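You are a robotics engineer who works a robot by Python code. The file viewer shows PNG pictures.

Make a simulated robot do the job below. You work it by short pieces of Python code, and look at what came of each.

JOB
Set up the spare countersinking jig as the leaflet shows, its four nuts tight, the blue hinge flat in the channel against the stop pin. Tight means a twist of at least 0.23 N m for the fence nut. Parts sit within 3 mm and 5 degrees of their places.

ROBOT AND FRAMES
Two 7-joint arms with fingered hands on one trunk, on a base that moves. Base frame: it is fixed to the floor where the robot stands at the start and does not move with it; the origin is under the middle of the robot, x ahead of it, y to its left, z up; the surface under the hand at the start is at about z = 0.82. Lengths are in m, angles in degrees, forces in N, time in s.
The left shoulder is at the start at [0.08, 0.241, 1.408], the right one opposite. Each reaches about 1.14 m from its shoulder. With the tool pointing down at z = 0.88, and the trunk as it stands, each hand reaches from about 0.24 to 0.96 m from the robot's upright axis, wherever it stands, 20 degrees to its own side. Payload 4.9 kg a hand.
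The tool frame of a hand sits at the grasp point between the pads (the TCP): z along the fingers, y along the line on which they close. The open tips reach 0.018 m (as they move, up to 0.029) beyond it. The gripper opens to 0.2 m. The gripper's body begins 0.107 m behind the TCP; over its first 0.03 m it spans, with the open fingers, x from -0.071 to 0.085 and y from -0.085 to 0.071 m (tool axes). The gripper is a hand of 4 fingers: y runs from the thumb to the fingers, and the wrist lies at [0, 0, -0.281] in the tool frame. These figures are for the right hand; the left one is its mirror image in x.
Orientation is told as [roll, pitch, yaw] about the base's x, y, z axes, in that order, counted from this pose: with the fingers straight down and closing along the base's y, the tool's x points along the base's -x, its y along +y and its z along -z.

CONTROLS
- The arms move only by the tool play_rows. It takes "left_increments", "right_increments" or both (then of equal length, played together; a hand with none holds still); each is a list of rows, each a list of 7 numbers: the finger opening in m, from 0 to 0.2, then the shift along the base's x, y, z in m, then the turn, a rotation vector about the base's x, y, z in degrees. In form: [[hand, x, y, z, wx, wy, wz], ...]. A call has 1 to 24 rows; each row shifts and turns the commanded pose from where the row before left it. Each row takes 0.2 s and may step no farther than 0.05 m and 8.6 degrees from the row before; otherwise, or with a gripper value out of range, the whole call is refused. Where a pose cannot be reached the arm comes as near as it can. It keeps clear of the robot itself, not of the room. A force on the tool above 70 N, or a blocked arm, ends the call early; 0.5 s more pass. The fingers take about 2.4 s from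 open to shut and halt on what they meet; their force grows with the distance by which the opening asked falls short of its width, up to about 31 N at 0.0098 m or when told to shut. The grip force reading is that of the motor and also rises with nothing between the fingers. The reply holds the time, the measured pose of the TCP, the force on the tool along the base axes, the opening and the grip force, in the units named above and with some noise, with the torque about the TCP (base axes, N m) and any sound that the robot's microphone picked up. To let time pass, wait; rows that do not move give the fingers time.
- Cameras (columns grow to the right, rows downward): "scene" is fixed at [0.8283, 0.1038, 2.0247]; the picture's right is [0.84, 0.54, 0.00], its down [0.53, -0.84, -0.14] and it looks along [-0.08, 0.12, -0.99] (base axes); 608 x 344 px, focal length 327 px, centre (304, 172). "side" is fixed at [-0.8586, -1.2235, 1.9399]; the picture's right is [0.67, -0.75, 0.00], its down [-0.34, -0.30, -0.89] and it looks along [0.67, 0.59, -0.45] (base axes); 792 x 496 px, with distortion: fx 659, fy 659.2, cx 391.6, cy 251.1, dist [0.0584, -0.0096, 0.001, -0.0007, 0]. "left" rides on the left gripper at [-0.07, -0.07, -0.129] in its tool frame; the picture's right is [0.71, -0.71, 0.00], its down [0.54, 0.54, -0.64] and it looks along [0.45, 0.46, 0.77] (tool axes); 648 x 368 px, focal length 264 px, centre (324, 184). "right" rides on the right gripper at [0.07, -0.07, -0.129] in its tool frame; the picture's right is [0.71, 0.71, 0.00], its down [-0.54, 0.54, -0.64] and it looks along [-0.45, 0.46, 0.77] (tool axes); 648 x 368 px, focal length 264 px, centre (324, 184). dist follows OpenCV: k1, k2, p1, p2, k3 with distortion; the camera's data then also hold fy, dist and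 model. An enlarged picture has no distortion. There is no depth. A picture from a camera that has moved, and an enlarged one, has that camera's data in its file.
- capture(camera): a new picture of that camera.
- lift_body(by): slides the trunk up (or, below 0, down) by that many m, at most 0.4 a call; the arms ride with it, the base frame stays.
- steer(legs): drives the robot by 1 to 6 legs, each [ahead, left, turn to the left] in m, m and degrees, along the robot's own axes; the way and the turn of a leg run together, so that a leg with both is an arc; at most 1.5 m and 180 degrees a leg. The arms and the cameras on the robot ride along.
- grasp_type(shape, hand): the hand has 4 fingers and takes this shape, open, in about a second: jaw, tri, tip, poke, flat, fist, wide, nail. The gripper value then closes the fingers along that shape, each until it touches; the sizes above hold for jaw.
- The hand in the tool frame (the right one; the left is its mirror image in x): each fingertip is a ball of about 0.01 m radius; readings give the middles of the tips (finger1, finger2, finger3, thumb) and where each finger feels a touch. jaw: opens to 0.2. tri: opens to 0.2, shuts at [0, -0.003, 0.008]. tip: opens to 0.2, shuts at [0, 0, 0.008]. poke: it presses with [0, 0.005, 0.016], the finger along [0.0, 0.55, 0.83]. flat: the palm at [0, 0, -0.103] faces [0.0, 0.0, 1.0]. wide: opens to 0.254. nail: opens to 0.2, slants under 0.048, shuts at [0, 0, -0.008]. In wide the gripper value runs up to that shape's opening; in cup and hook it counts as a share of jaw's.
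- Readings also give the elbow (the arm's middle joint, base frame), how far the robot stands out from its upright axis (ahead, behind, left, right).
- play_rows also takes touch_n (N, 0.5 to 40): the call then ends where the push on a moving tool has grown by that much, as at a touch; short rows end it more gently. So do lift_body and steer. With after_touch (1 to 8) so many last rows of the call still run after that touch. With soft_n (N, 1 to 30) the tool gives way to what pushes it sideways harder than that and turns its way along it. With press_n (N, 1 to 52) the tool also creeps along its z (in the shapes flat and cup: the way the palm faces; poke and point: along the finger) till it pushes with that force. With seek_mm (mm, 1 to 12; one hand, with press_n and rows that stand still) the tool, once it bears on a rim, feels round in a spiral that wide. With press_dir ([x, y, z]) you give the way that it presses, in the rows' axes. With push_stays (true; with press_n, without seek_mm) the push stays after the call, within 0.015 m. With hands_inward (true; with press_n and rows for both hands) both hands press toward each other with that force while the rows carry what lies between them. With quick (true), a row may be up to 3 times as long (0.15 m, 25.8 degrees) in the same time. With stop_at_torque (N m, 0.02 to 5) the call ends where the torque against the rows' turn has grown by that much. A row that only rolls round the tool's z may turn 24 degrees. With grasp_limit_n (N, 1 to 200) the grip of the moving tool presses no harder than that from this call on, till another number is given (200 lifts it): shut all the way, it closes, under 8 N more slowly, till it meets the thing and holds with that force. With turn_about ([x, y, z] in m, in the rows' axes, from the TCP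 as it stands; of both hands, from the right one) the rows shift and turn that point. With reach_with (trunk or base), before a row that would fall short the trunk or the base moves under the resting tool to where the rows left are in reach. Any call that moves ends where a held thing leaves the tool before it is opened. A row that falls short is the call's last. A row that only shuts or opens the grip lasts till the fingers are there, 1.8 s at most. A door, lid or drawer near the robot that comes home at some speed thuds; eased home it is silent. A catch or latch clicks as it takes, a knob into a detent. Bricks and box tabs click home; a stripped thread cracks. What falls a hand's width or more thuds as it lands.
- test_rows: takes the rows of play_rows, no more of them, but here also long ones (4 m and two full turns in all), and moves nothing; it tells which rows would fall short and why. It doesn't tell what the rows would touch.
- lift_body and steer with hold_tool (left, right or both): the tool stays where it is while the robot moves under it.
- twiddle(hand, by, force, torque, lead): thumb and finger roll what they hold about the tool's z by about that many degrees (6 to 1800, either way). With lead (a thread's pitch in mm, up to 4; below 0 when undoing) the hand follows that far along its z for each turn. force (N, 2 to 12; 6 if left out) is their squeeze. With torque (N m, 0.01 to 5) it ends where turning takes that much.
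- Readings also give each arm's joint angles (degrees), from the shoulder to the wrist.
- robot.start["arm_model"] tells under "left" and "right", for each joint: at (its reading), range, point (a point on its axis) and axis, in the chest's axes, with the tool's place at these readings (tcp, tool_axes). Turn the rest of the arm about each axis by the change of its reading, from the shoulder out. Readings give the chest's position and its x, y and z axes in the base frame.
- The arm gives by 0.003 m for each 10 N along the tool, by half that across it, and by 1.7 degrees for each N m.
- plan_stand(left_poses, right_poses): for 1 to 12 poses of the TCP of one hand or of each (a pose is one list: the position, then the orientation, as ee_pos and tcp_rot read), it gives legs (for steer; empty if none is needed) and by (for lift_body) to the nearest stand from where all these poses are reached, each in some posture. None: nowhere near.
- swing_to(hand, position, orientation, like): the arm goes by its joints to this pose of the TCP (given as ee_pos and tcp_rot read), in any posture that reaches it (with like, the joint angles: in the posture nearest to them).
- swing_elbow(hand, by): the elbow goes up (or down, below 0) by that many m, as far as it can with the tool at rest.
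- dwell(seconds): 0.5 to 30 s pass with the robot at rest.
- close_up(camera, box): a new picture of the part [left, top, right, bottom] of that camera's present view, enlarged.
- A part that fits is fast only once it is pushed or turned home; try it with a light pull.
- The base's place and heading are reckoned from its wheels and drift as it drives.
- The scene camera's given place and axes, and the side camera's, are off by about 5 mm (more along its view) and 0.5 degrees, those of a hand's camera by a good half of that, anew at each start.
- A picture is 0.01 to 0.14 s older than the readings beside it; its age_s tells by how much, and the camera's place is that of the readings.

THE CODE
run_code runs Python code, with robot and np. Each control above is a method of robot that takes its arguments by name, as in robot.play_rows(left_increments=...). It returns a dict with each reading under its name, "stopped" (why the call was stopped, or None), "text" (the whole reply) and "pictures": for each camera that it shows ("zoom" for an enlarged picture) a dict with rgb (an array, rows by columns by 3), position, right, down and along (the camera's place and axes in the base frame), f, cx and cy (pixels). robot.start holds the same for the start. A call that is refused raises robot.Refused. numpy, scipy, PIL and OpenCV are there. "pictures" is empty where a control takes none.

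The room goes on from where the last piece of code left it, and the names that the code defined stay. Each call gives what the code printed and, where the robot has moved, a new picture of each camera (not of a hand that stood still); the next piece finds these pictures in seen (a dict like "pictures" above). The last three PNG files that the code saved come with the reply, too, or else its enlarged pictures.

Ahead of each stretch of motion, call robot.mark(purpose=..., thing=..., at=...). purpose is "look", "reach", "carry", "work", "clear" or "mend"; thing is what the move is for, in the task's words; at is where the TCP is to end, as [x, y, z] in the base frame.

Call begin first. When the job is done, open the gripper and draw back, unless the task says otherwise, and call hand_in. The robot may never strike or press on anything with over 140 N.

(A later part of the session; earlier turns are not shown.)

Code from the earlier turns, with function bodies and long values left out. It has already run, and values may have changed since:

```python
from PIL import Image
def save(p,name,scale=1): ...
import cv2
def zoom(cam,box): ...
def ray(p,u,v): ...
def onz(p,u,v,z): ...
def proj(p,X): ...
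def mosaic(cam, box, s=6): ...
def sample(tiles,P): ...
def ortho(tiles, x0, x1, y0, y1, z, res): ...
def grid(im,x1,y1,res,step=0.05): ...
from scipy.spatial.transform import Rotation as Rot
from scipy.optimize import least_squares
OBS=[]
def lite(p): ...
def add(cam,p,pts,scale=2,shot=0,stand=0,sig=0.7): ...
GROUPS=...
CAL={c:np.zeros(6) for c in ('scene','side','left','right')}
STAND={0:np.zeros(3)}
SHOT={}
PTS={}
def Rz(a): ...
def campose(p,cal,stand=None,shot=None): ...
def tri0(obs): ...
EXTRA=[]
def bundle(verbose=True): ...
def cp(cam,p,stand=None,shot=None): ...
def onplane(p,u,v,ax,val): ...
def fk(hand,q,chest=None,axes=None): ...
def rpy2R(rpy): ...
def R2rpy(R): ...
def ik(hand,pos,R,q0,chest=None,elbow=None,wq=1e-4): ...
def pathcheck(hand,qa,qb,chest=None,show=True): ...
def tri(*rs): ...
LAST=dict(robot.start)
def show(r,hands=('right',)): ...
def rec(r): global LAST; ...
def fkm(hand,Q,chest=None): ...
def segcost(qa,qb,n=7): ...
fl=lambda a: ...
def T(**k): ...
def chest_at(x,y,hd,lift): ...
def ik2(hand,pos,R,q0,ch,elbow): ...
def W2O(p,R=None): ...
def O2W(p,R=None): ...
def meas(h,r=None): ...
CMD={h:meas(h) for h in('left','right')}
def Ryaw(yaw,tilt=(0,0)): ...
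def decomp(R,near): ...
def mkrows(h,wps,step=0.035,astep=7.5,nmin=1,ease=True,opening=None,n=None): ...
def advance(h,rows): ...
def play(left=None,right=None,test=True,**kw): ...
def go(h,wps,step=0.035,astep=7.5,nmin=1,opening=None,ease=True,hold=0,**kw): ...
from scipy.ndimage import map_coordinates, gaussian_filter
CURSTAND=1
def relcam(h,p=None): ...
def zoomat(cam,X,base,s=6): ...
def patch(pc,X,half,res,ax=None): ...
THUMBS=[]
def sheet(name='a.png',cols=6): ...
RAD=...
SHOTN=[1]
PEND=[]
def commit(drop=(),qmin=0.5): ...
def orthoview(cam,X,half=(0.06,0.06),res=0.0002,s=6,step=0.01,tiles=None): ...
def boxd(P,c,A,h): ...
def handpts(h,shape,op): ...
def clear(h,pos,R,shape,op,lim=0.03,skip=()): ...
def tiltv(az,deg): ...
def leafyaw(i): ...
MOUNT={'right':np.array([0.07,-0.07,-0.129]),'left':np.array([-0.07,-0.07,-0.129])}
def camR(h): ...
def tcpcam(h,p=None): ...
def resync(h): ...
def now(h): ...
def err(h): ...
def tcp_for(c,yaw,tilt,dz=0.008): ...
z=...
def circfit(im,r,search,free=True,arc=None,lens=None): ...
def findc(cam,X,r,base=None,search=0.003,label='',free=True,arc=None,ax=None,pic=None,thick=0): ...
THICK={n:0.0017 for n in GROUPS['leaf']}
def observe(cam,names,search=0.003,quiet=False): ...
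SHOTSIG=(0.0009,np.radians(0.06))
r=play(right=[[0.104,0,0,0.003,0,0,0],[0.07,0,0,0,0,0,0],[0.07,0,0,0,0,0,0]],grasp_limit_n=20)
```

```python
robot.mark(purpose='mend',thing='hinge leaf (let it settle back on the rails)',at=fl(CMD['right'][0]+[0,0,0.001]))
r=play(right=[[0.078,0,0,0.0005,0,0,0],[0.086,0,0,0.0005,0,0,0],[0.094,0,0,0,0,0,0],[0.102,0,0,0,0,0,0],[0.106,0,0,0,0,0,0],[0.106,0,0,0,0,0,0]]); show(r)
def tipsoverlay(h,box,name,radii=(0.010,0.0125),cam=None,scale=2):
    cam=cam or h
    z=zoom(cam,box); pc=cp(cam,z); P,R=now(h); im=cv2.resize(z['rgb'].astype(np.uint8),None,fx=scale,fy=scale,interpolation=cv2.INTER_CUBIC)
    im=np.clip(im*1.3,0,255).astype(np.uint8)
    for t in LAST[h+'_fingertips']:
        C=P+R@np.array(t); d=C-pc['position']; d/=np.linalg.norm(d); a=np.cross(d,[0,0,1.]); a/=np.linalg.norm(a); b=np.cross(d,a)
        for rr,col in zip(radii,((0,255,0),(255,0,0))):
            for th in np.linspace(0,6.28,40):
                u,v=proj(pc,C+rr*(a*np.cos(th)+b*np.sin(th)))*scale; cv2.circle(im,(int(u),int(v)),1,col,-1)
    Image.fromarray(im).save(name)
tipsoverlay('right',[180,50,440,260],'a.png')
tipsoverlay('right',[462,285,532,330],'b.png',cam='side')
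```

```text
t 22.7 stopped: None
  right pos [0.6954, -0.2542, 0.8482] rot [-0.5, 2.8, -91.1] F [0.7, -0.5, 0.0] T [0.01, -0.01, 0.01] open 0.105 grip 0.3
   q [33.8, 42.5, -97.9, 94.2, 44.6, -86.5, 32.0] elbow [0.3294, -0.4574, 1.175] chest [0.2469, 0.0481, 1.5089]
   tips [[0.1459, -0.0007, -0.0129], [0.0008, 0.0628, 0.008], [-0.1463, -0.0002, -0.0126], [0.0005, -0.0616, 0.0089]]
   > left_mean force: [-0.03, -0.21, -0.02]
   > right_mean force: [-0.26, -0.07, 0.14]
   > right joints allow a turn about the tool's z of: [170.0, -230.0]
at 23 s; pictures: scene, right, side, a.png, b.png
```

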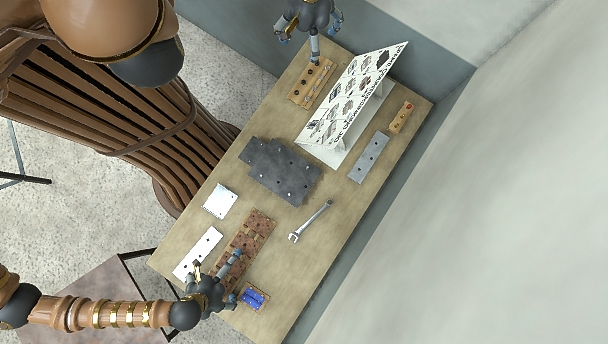

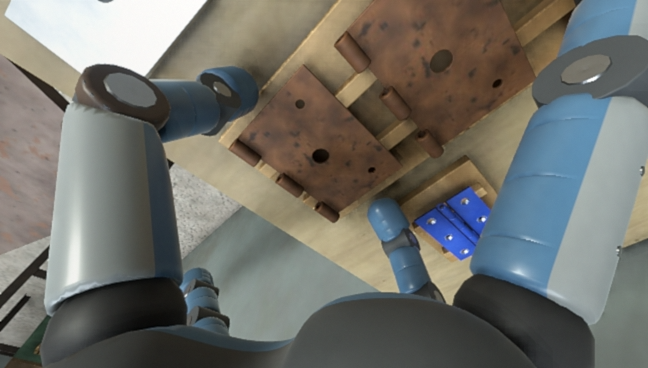

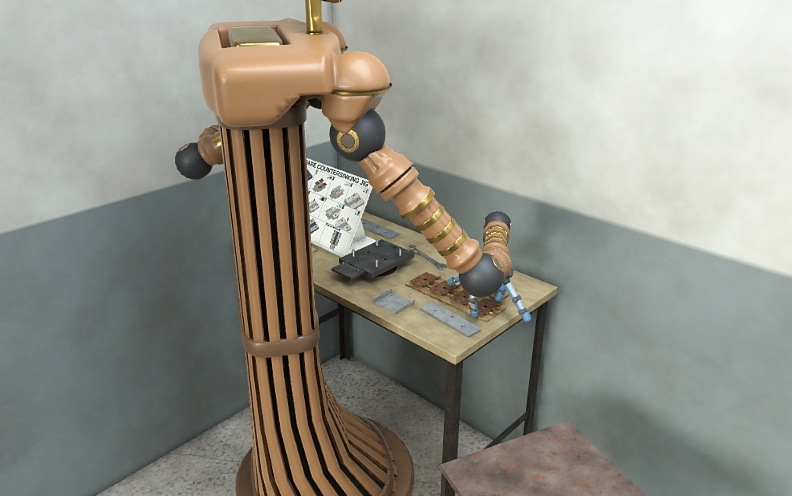

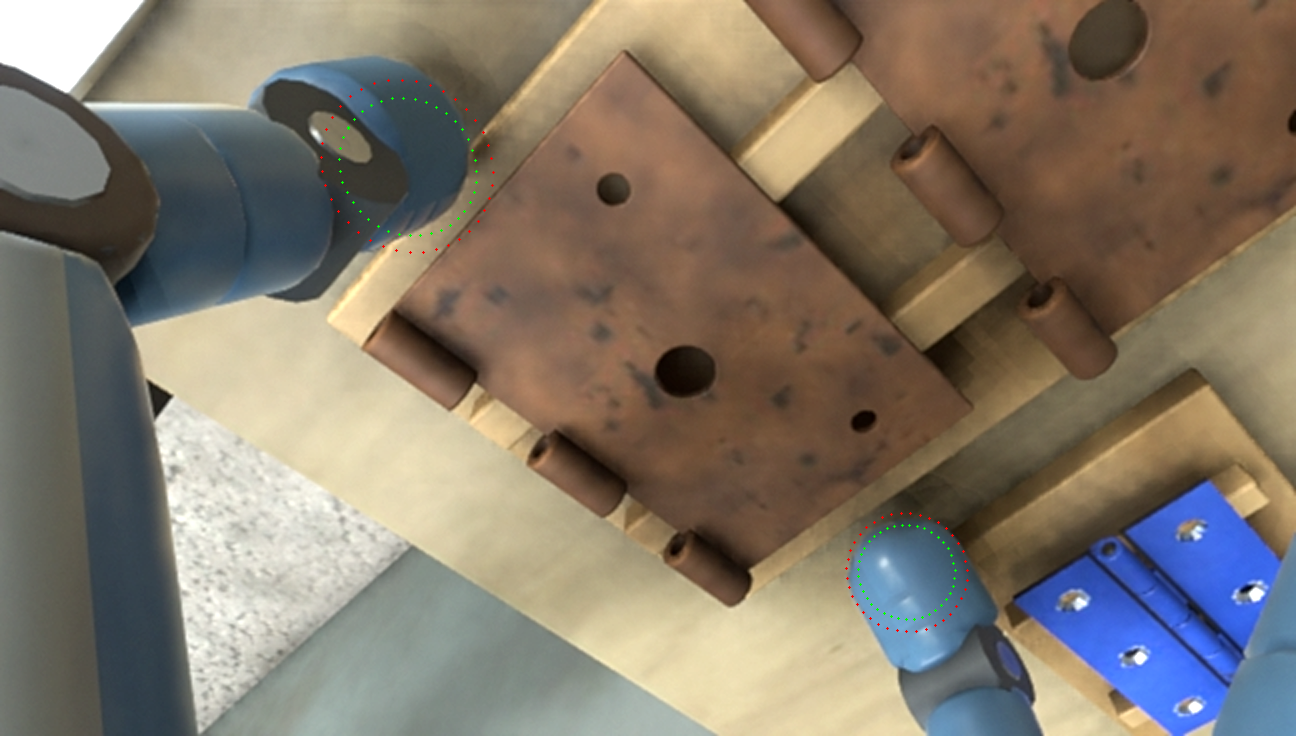

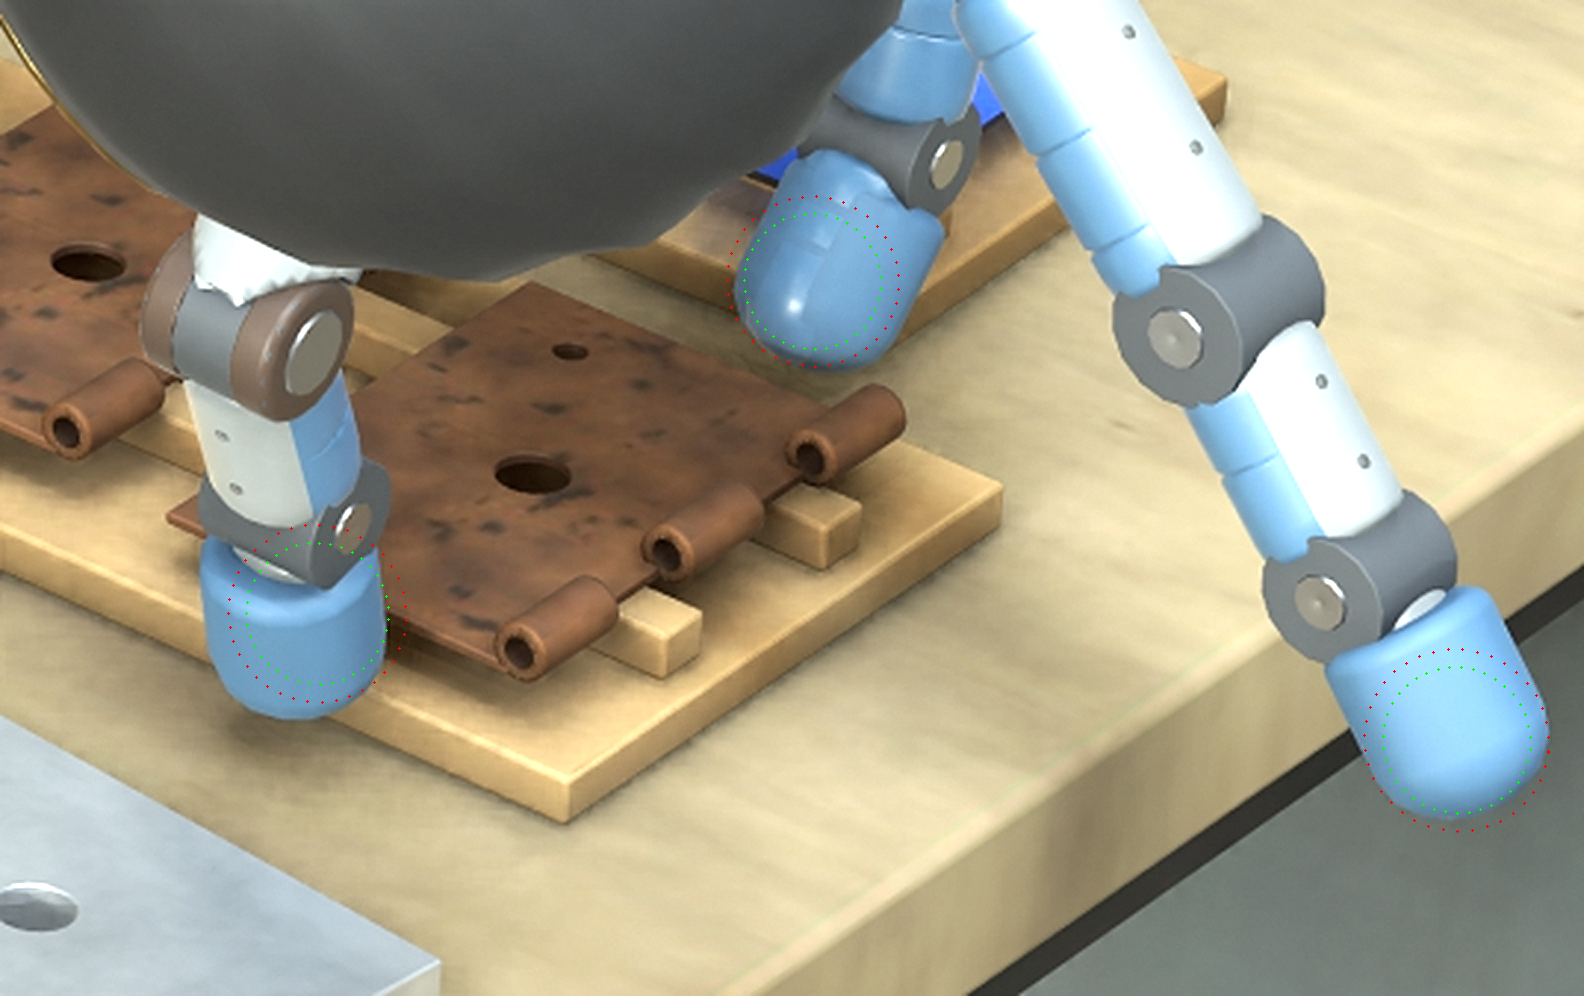

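```python
EXTRA[:]=[lambda P,cal,st:(P('rNR')[2]-0.829)/0.0005]
o=observe('right',['l3b','l3h'],search=0.004); commit(); sol=bundle()
def shotpose(h):
    "true TCP pose (world) for the last committed shot of that hand"
    ob=[o for o in OBS if o['cam']==h][-1]; key=(h,ob['shot'])
    oo,Rc=campose(ob['pic'],np.zeros(6),STAND[ob['stand']],SHOT[key]); R=Rc@camR(h).T
    return oo-R@MOUNT[h],R
def camfor(h,pic,pose):
    "picture with the camera placed by a given true TCP pose"
    P,R=pose; Rc=R@camR(h); o=P+R@MOUNT[h]+Rc@CAL[h][:3]; Rc=Rc@Rot.from_rotvec(CAL[h][3:]).as_matrix()
    q=dict(pic); q.update(position=o,right=Rc[:,0],down=Rc[:,1],along=Rc[:,2]); return q
POSE={}   # true TCP pose used for hand pictures, when known
_cp0=cp
def cp(cam,p,stand=None,shot=None):
    if cam in POSE and POSE[cam][0]==LAST['t'] and stand is None: return camfor(cam,p,POSE[cam][1])
    return _cp0(cam,p,stand,shot)
def setpose(h,pose):
    POSE[h]=(LAST['t'],pose); d=W2O(*pose)[0]-CMD[h][0]; CMD[h]=W2O(*pose); return np.round(d*1000,2)
print('true-cmd',setpose('right',shotpose('right')),POSE['right'][1][0],O2W(meas('right')[0]),now('right')[0])
def leafpose(cam,guess,yaw,ax=None,search=0.004):
    base=robot.capture(camera=cam)['pictures'][cam]; Q=Rz(np.radians(yaw)); out={}
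    for k,d,rr in(('h',(0,0,0),0.0056),('a',(-0.032,0.016,0),0.0026),('b',(0.032,0.016,0),0.0026)):
        f=findc(cam,guess+Q@d,rr,base,search,k,thick=0.0017,ax=ax); out[k]=f['X']
    d=out['b']-out['a']; return out['h'],np.degrees(np.arctan2(d[1],d[0])),np.linalg.norm(d),out
h_,y_,L_,o_=leafpose('right',PTS['l4h']+[-0.006,0.0,0],-1,search=0.005); print(h_,y_,L_,h_-PTS['l4h']); sheet()
tipsoverlay('right',[180,50,440,260],'b.png')
```

```text
right l3b d mm [0.71 0.02] r 2.63 q 0.99
right l3h d mm [0.46 0.09] r 5.73 q 0.83
rms 0.2660820012419622 bad []
scene [ 0.49 -1.57 -9.83] [0.271 0.187 0.315]
side [-0.51 -2.78 -0.78] [ 0.071  0.112 -0.145]
left [ 1.19 -1.14 -0.5 ] [ 0.104 -0.003 -0.013]
right [ 1.    0.74 -1.91] [ 0.041 -0.144  0.099]
stand 1 [-2.215  -4.4578] 0.5032584832895151
{'plate': np.float64(0.868), 'stud': np.float64(0.8928), 'leaf': np.float64(0.8399), 'bar': np.float64(0.8319), 'nut': np.float64(0.8378), 'wash': np.float64(0.8394), 'hinge': np.float64(0.8398), 'table': np.float64(0.8222), 'pin': np.float64(0.8751), 'ext': np.float64(0.8652), 'rack': np.float64(0.8289), 'q': np.float64(0.8293), 'tray': np.float64(0.8239)}
true-cmd [ 0.01  0.86 -2.02] [ 0.6964 -0.2526  0.8483] [ 0.6954 -0.2525  0.8482] [ 0.6968 -0.2527  0.8486]
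[ 0.6916 -0.2491  0.8399] -0.9774506579321615 0.06379647427997213 [-0.0049  0.0005  0.    ]
at 23 s; pictures: a.png, b.png
```

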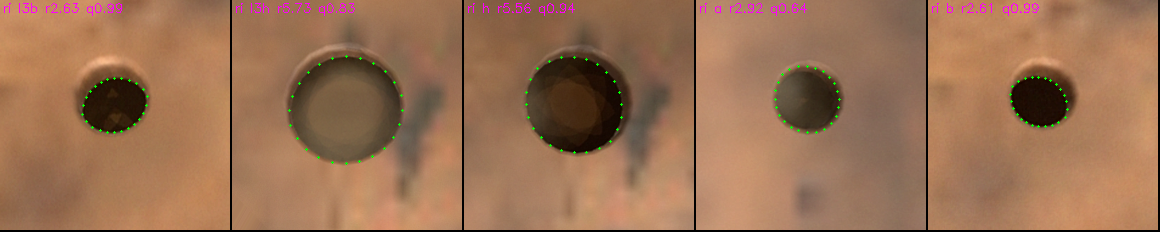

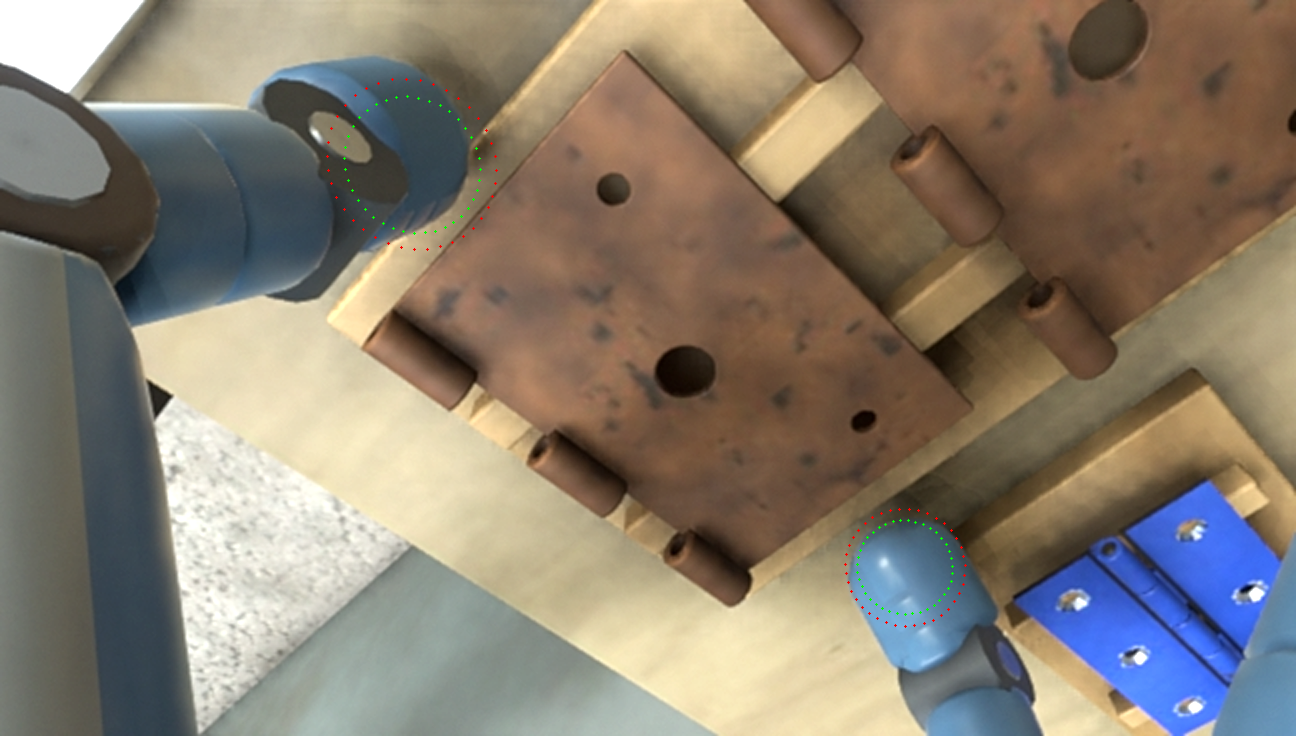

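```python
yaw=-90+y_; tl=tiltv(-90,3)
g=tcp_for(h_+[0,-0.002,0],yaw,tl); g[2]=0.8502
robot.mark(purpose='reach',thing='hinge leaf',at=fl(W2O(g)))
rows=mkrows('right',[(g,yaw,tl,0.102)],nmin=2)
rows+=[[o,0,0,0,0,0,0] for o in(0.096,0.091,0.086,0.086)]
r=play(right=rows,grasp_limit_n=16); show(r)
save(zoom('side',[462,285,532,330]),'b.png',1.5); save(zoom('right',[180,50,440,260]),'a.png',2)
```

```text
t 24.9 stopped: None
  right pos [0.691, -0.2515, 0.8522] rot [0.2, 3.1, -91.7] F [0.4, 0.7, 3.5] T [0.02, -0.06, -0.01] open 0.0842 grip 2.0
   q [35.0, 42.2, -98.5, 95.7, 44.2, -86.8, 32.7] elbow [0.3233, -0.4565, 1.1744] chest [0.2467, 0.0482, 1.509]
   tips [[0.135, -0.0002, -0.0039], [-0.0001, 0.0504, 0.008], [-0.1331, -0.0002, -0.0032], [0.0003, -0.05, 0.0071]]
   > left_mean force: [-0.14, -0.02, -0.12]
   > right_mean force: [-0.07, 0.03, 1.04]
   > right_touch: [-, [-0.0012, 0.0443, 0.014], -, [-0.0001, -0.0455, 0.0139]]
   > right joints allow a turn about the tool's z of: [170.0, -230.0]
at 25 s; pictures: scene, right, side, b.png, a.png
```

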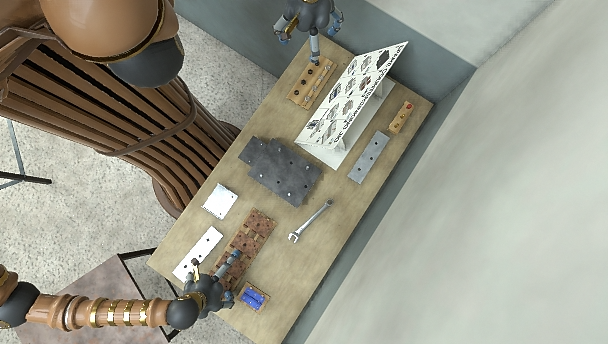

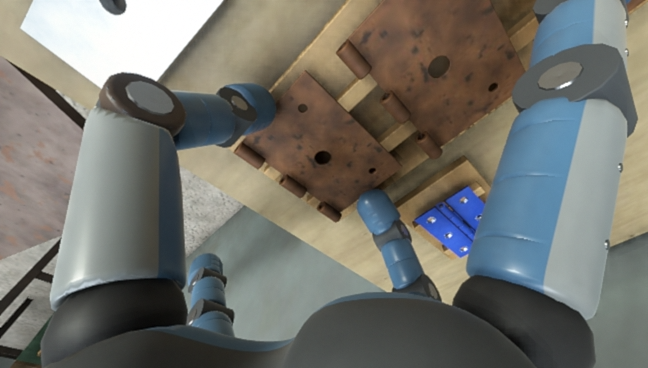

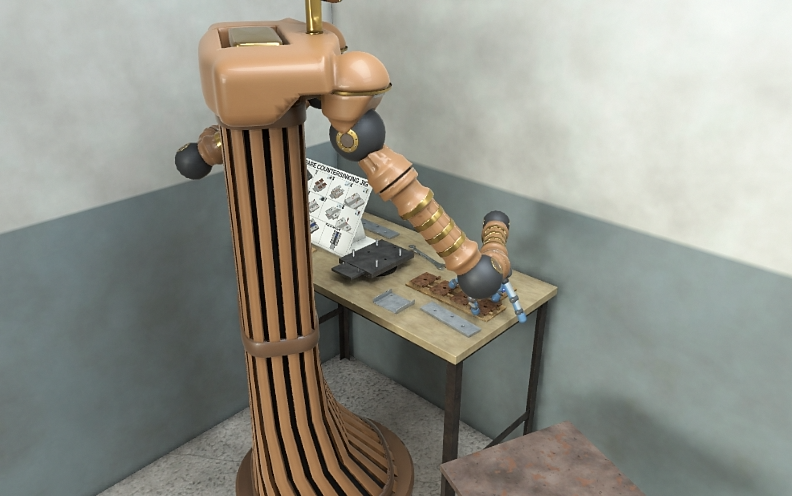

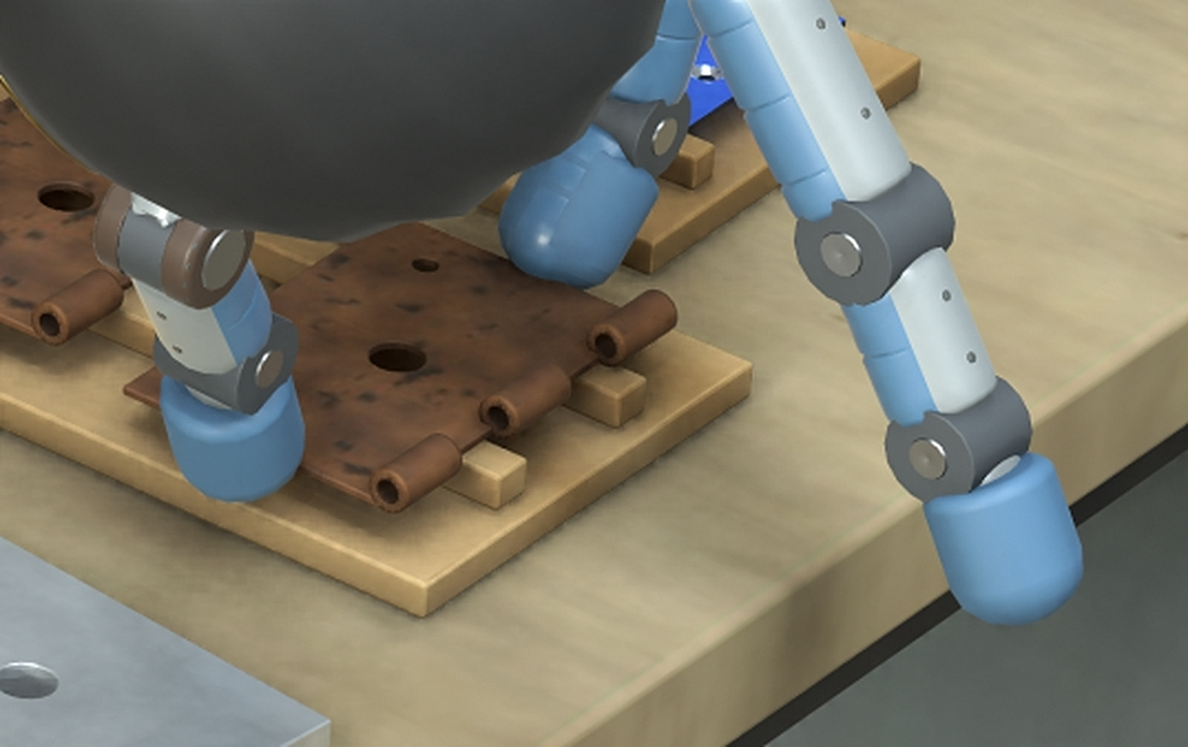

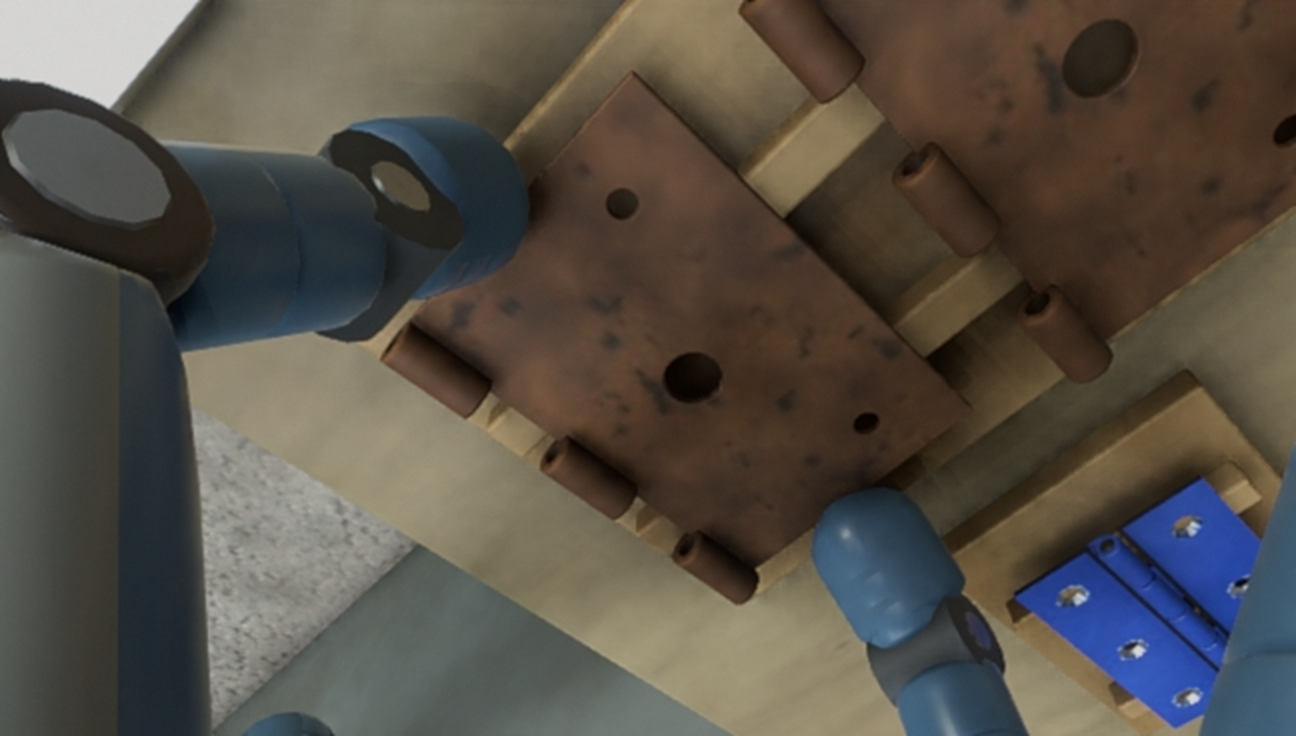

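```python
o=observe('right',['l3b','l3h','l3a'],search=0.004); commit(); sol=bundle(False)
P,R=shotpose('right'); print('true TCP',P,'reading',O2W(meas('right')[0]),'cam',now('right')[0],'cmd',O2W(CMD['right'][0]),'leaf top',PTS['l3h'][2])
POSE['right']=(LAST['t'],(P,R))
h2,y2,L2_,o2=leafpose('right',h_,-1,search=0.003); print(h2,y2,L2_); THUMBS.clear()
# profile of the far finger, projected on its own plane, from hand camera and side camera
def prof(cam,h,k,name,res=0.00008,half=0.03):
    P,R=POSE[h][1] if h in POSE and POSE[h][0]==LAST['t'] else now(h)
    t=np.array(LAST[h+'_fingertips'][k]); C=P+R@t
    base=robot.capture(camera=cam)['pictures'][cam]; z=zoomat(cam,C-R[:,2]*0.008,base,s=6 if cam in('side','scene') else 4); pc=cp(cam,z)
    u=R@np.array([t[0],t[1],0]); u/=np.linalg.norm(u)
    d=C-pc['position']; d/=np.linalg.norm(d); a=np.cross(d,[0,0,1.]); a/=np.linalg.norm(a); b=np.cross(a,d)
    im=patch(pc,C,half,res,(b,-a)); n=im.shape[0]//2
    cv2.circle(im,(n,n),int(0.01/res),(0,255,0),1)
    print(cam,k,'outward dir in picture (right,up)',round(u@a,2),round(u@b,2),'up',round(b[2],2))
    return im
ims=[prof('side','right',1,''),prof('side','right',2,''),prof('side','right',0,'')]
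Image.fromarray(np.hstack([cv2.resize(i,(520,520)) for i in ims])).save('a.png')
print(LAST['text'])
```

```text
right l3b d mm [-0.26 -0.48] r 2.62 q 0.94
right l3h d mm [-0.29 -0.48] r 5.69 q 0.81
true TCP [ 0.6918 -0.251   0.8527] reading [ 0.691  -0.2499  0.8522] cam [ 0.6917 -0.2516  0.8528] cmd [ 0.6917 -0.2516  0.8502] leaf top 0.8398515968904622
[ 0.6911 -0.2494  0.8399] -0.9786552054446169 0.06413051333750681
side 1 outward dir in picture (right,up) 0.54 0.43 up 0.86
side 2 outward dir in picture (right,up) 0.87 -0.31 up 0.85
side 0 outward dir in picture (right,up) -0.8 0.34 up 0.87
t: 24.9
left_ee_pos: [0.5576, 0.5762, 1.131]
left_tcp_rot: [-0.1, -0.1, -46.2]
left_contact_force: [-0.1, 0.0, -1.2]
left_mean force: [-0.14, -0.02, -0.12]
left_ft_torque: [0.02, 0.0, 0.01]
left_opening: 0.1199
left_finger_force: 0.0
left_shape: jaw
left_fingertips: [[-0.0692, 0.0, 0.0077], [0.0003, 0.0697, 0.0078], [0.0695, -0.0007, 0.0079], [0.0005, -0.07, 0.0076]]
left_joint angles: [-5.5, -60.7, 88.5, 136.1, 67.9, -109.6, 35.7]
left_elbow: [0.1708, 0.4855, 1.2865]
right_ee_pos: [0.691, -0.2515, 0.8522]
right_tcp_rot: [0.2, 3.1, -91.7]
right_contact_force: [0.4, 0.7, 3.5]
right_mean force: [-0.07, 0.03, 1.04]
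right_ft_torque: [0.02, -0.06, -0.01]
right_opening: 0.0842
right_finger_force: 2.0
right_shape: tip
right_fingertips: [[0.135, -0.0002, -0.0039], [-0.0001, 0.0504, 0.008], [-0.1331, -0.0002, -0.0032], [0.0003, -0.05, 0.0071]]
right_touch: [-, [-0.0012, 0.0443, 0.014], -, [-0.0001, -0.0455, 0.0139]]
right_joint angles: [35.0, 42.2, -98.5, 95.7, 44.2, -86.8, 32.7]
right_elbow: [0.3233, -0.4565, 1.1744]
right joints allow a turn about the tool's z of: [170.0, -230.0]
trunk travel left (down, up): [-0.527, 0.313]
robot x, y, heading: [0.2445, 0.0457, -33.7]
stands out: [0.627, 0.395, 0.719, 0.458]
chest position: [0.2467, 0.0482, 1.509]
chest axes: [[0.8306, -0.5568, -0.0009], [0.5568, 0.8306, -0.0011], [0.0013, 0.0005, 1.0]]
at 25 s; pictures: a.png
```

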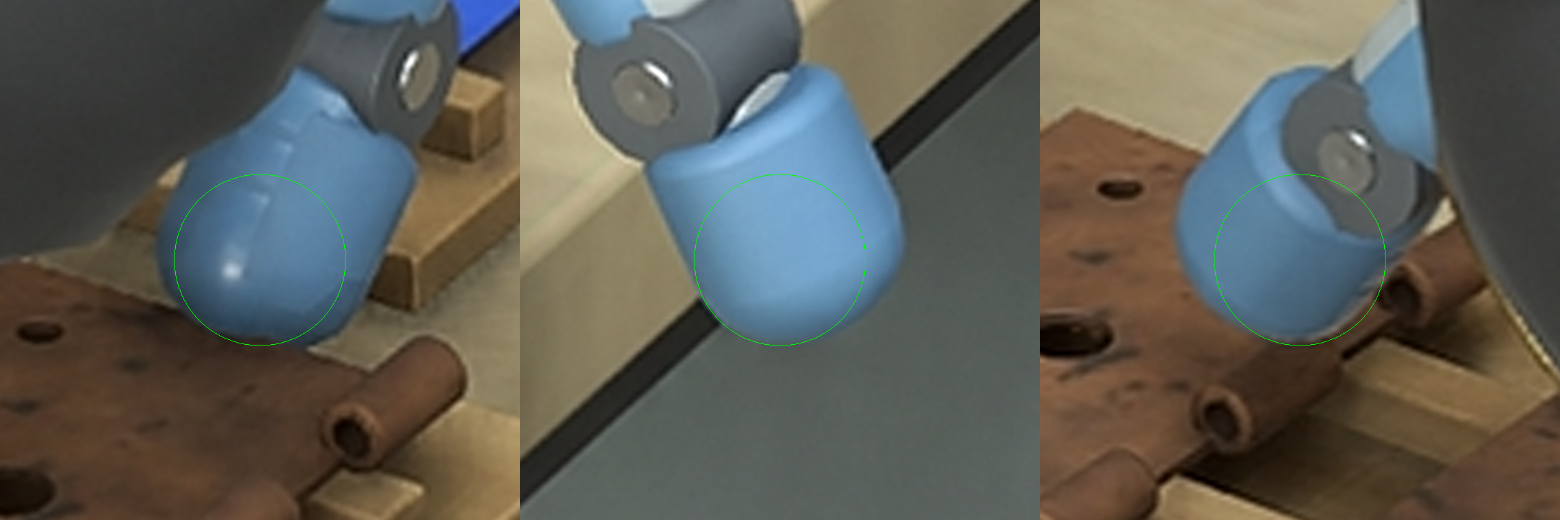

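```python
robot.mark(purpose='mend',thing='hinge leaf (pinch lower)',at=fl(W2O([0.6911,-0.2516,0.8495])))
r=play(right=[[0.097,0,0,0,0,0,0],[0.097,-0.0005,0,-0.0015,0,0,0],[0.097,0,0,-0.001,0,0,0]]); show(r)
def locate(h,names,search=0.004,quiet=False,qmin=0.55,name=None):
    "resect the hand's true pose from known points (no change to the world model)"
    POSE.pop(h,None); n0=len(PEND)
    o=observe(h,names,search,quiet=True); obs=[x for x in PEND[n0:] if x['q']>=qmin]
    def res(x):
        r=[x[:3]/SHOTSIG[0],x[3:]/SHOTSIG[1]]
        for ob in obs:
            oo,Rc=campose(ob['pic'],CAL[h],STAND[CURSTAND],x); c=(PTS[ob['name']]-oo)@Rc; p=ob['pic']
            sig=np.hypot(ob['sig'],0.00012*p['f']/c[2])
            r.append([(p['cx']+p['f']*c[0]/c[2]-ob['u'])/sig,(p['cy']+p['f']*c[1]/c[2]-ob['v'])/sig])
        return np.concatenate(r)
    s=least_squares(res,np.zeros(6),loss='soft_l1',f_scale=2,x_scale=0.001)
    oo,Rc=campose(obs[0]['pic'],np.zeros(6),STAND[CURSTAND],s.x); R=Rc@camR(h).T; P=oo-R@MOUNT[h]
    POSE[h]=(LAST['t'],(P,R)); sd=np.sqrt(np.diag(np.linalg.inv(s.jac.T@s.jac)))[:3]
    if not quiet: print('locate',[(x['name'],round(x['q'],2)) for x in obs],'P',P,'-cmd',np.round((P-O2W(CMD[h][0]))*1000,2),'shot',np.round(s.x[:3]*1000,2),'sd',np.round(sd*1000,2),'res',np.round(s.fun[6:],1))
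    return P,R
P,R=locate('right',['l3b','l3h']); commit(); THUMBS.clear()
```

```text
t 26.8 stopped: None
  right pos [0.689, -0.2533, 0.8478] rot [0.1, 3.1, -91.7] F [0.0, 0.5, 0.2] T [0.01, -0.02, 0.0] open 0.0978 grip 0.0
   q [35.2, 42.0, -98.7, 95.5, 44.0, -86.5, 32.6] elbow [0.3221, -0.4582, 1.173] chest [0.2468, 0.0481, 1.5089]
   tips [[0.1432, 0.0006, -0.0113], [-0.0001, 0.0575, 0.0082], [-0.1445, -0.0011, -0.0132], [-0.0003, -0.0577, 0.0076]]
   > right joints allow a turn about the tool's z of: [170.0, -230.0]
locate [('l3b', 0.97), ('l3h', 0.75)] P [ 0.69   -0.251   0.8488] -cmd [-1.15  0.58  1.06] shot [0.35 0.72 0.36] sd [0.4  0.22 0.6 ] res [ 0.2 -0.2 -0.   0.2]
at 27 s; pictures: scene, right, side, 251_zoom.png, 252_zoom.png
```

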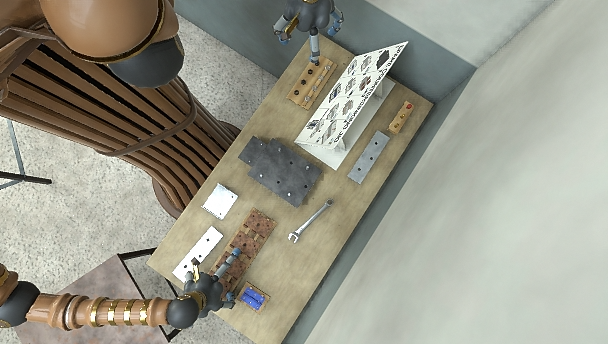

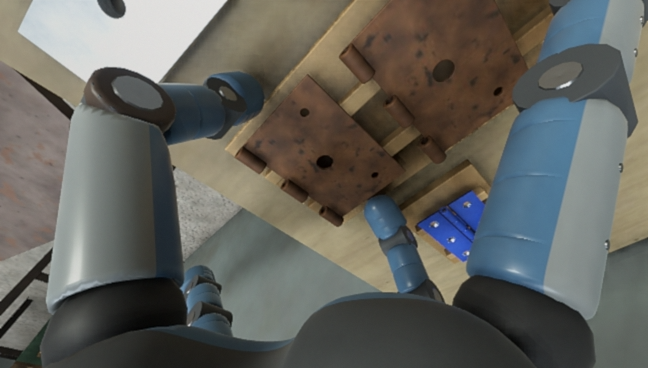

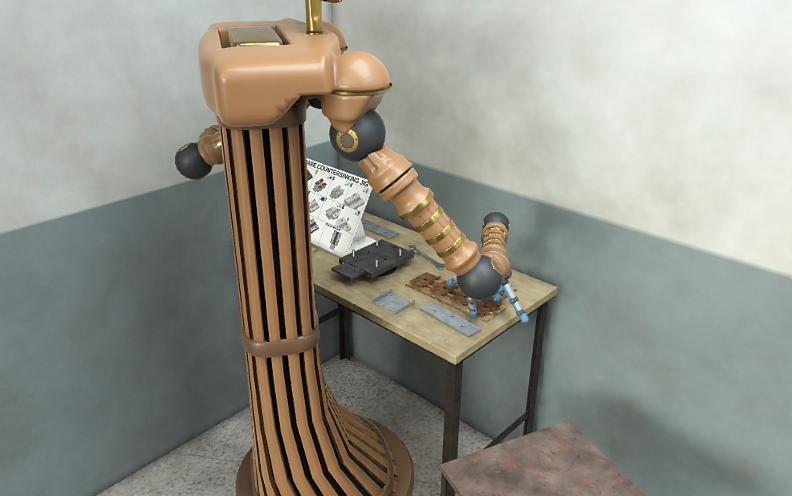

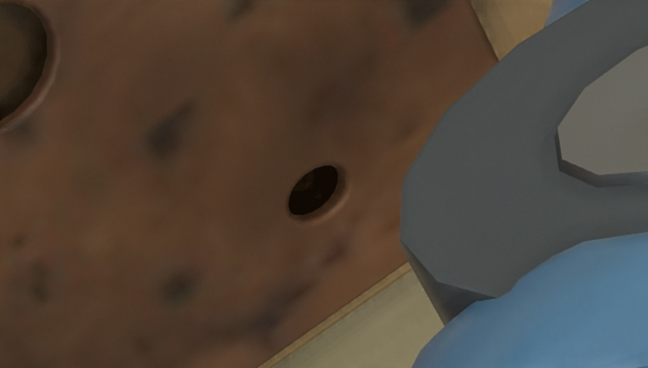

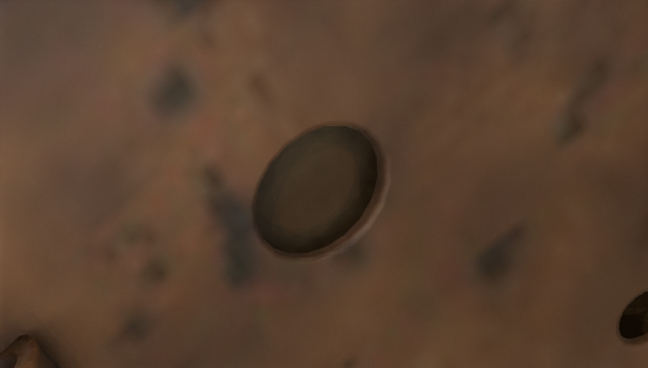

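```python
r=play(right=[[0.093,0.0008,0,-0.0005,0,0,0],[0.088,0,0,0,0,0,0],[0.084,0,0,0,0,0,0],[0.084,0,0,0,0,0,0],[0.084,0,0,0,0,0,0]],grasp_limit_n=10); show(r)
save(zoom('side',[462,285,532,330]),'b.png',1.5)
```

```text
t 28.5 stopped: None
  right pos [0.6902, -0.2525, 0.8503] rot [0.1, 3.1, -91.7] F [-1.8, 0.1, 4.8] T [-0.01, -0.02, -0.01] open 0.0858 grip 5.3
   q [35.1, 42.1, -98.6, 95.5, 44.1, -86.6, 32.6] elbow [0.3191, -0.4571, 1.1714] chest [0.247, 0.0476, 1.509]
   tips [[0.1276, -0.0001, 0.0006], [-0.0003, 0.0504, 0.0073], [-0.1271, 0.0001, 0.0012], [0.0002, -0.0519, 0.0077]]
   > left_mean force: [-0.18, 0.06, 0.25]
   > right_mean force: [-0.72, 0.11, 3.94]
   > right_touch: [-, [-0.0003, 0.0451, 0.0106], -, [0.0, -0.0447, 0.0114]]
   > right joints allow a turn about the tool's z of: [170.0, -230.0]
at 29 s; pictures: scene, right, side, b.png
```

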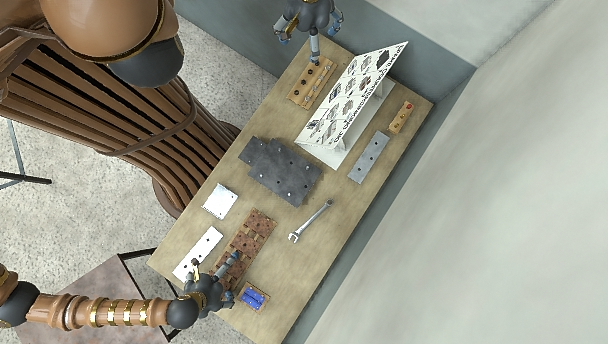

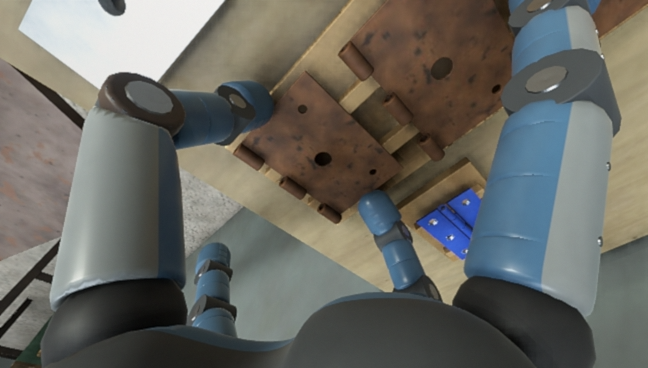

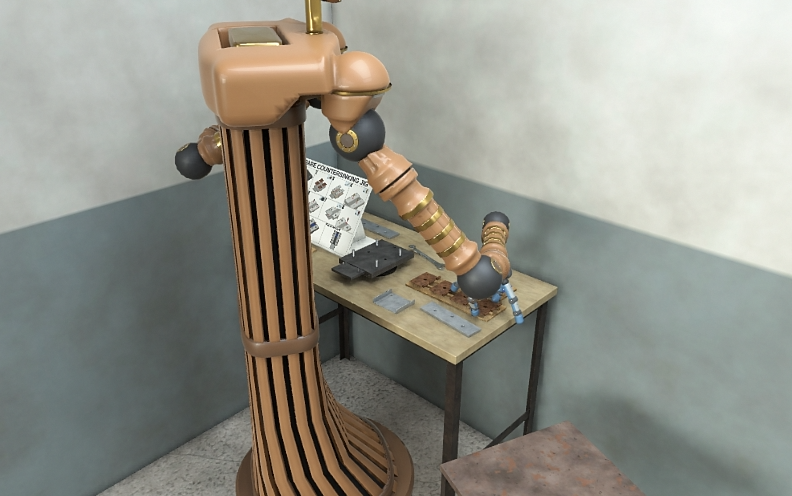

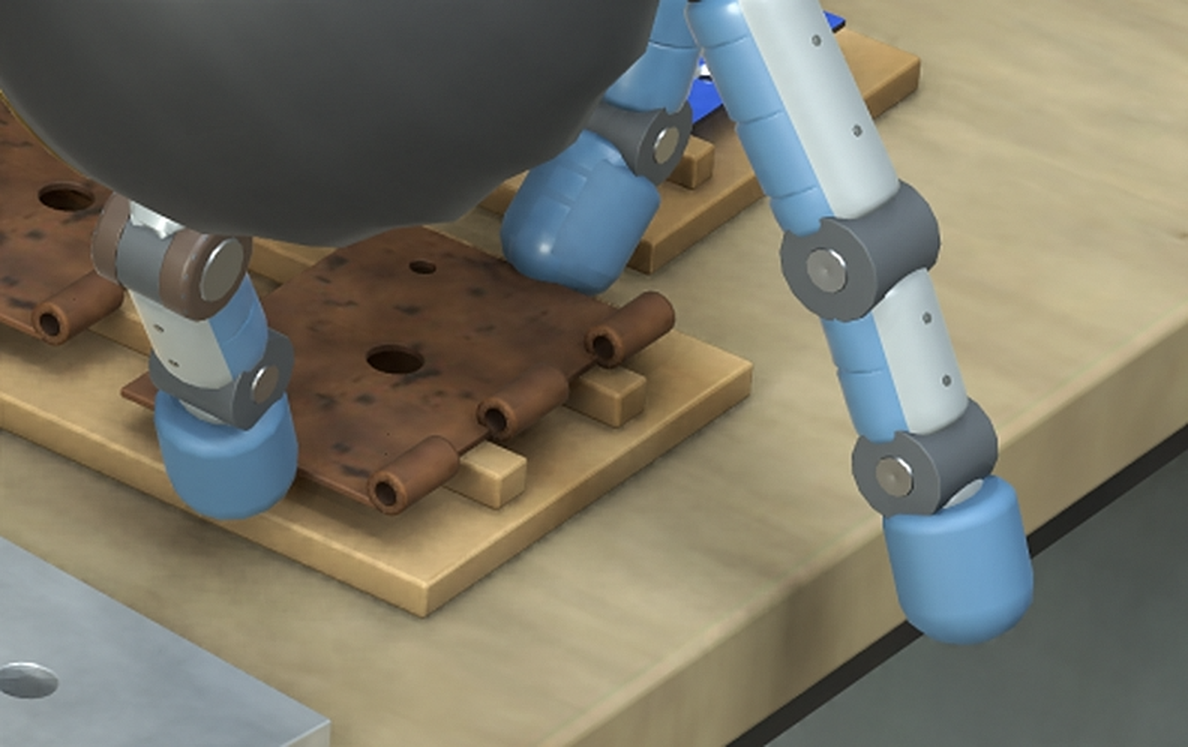

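```python
robot.mark(purpose='carry',thing='hinge leaf',at=fl(W2O(PTS['sFR']+[0,0,0.0])))
r=play(right=[[0.084,0,0,0.003,0,0,0],[0.084,0,0,0.004,0,0,0],[0.084,0,0,0.005,0,0,0],[0.084,0,0,0,0,0,0],[0.084,0,0,0,0,0,0]]); show(r)
save(zoom('side',[462,280,532,325]),'b.png',1.5)
```

```text
t 29.8 stopped: stopped in row 5 (right hand): the held thing left the tool; the commanded pose is now the measured one
  right pos [0.6919, -0.2523, 0.8589] rot [0.1, 3.1, -91.7] F [-0.5, 0.4, 0.0] T [-0.01, -0.01, 0.03] open 0.0826 grip 0.0
   q [35.1, 42.3, -98.0, 96.5, 44.4, -87.7, 33.0] elbow [0.3202, -0.4592, 1.1753] chest [0.2475, 0.0474, 1.509]
   tips [[0.1442, 0.0002, -0.0133], [0.0004, 0.0509, 0.008], [-0.1463, 0.0007, -0.0132], [-0.0005, -0.0509, 0.0086]]
   > left_mean force: [0.27, 0.2, -0.32]
   > right_mean force: [-0.73, 0.9, 0.94]
   > right joints allow a turn about the tool's z of: [170.0, -230.0]
   > stopped in row 5 (right hand): the held thing left the tool; the commanded pose is now the measured one
at 30 s; pictures: scene, right, side, b.png
```

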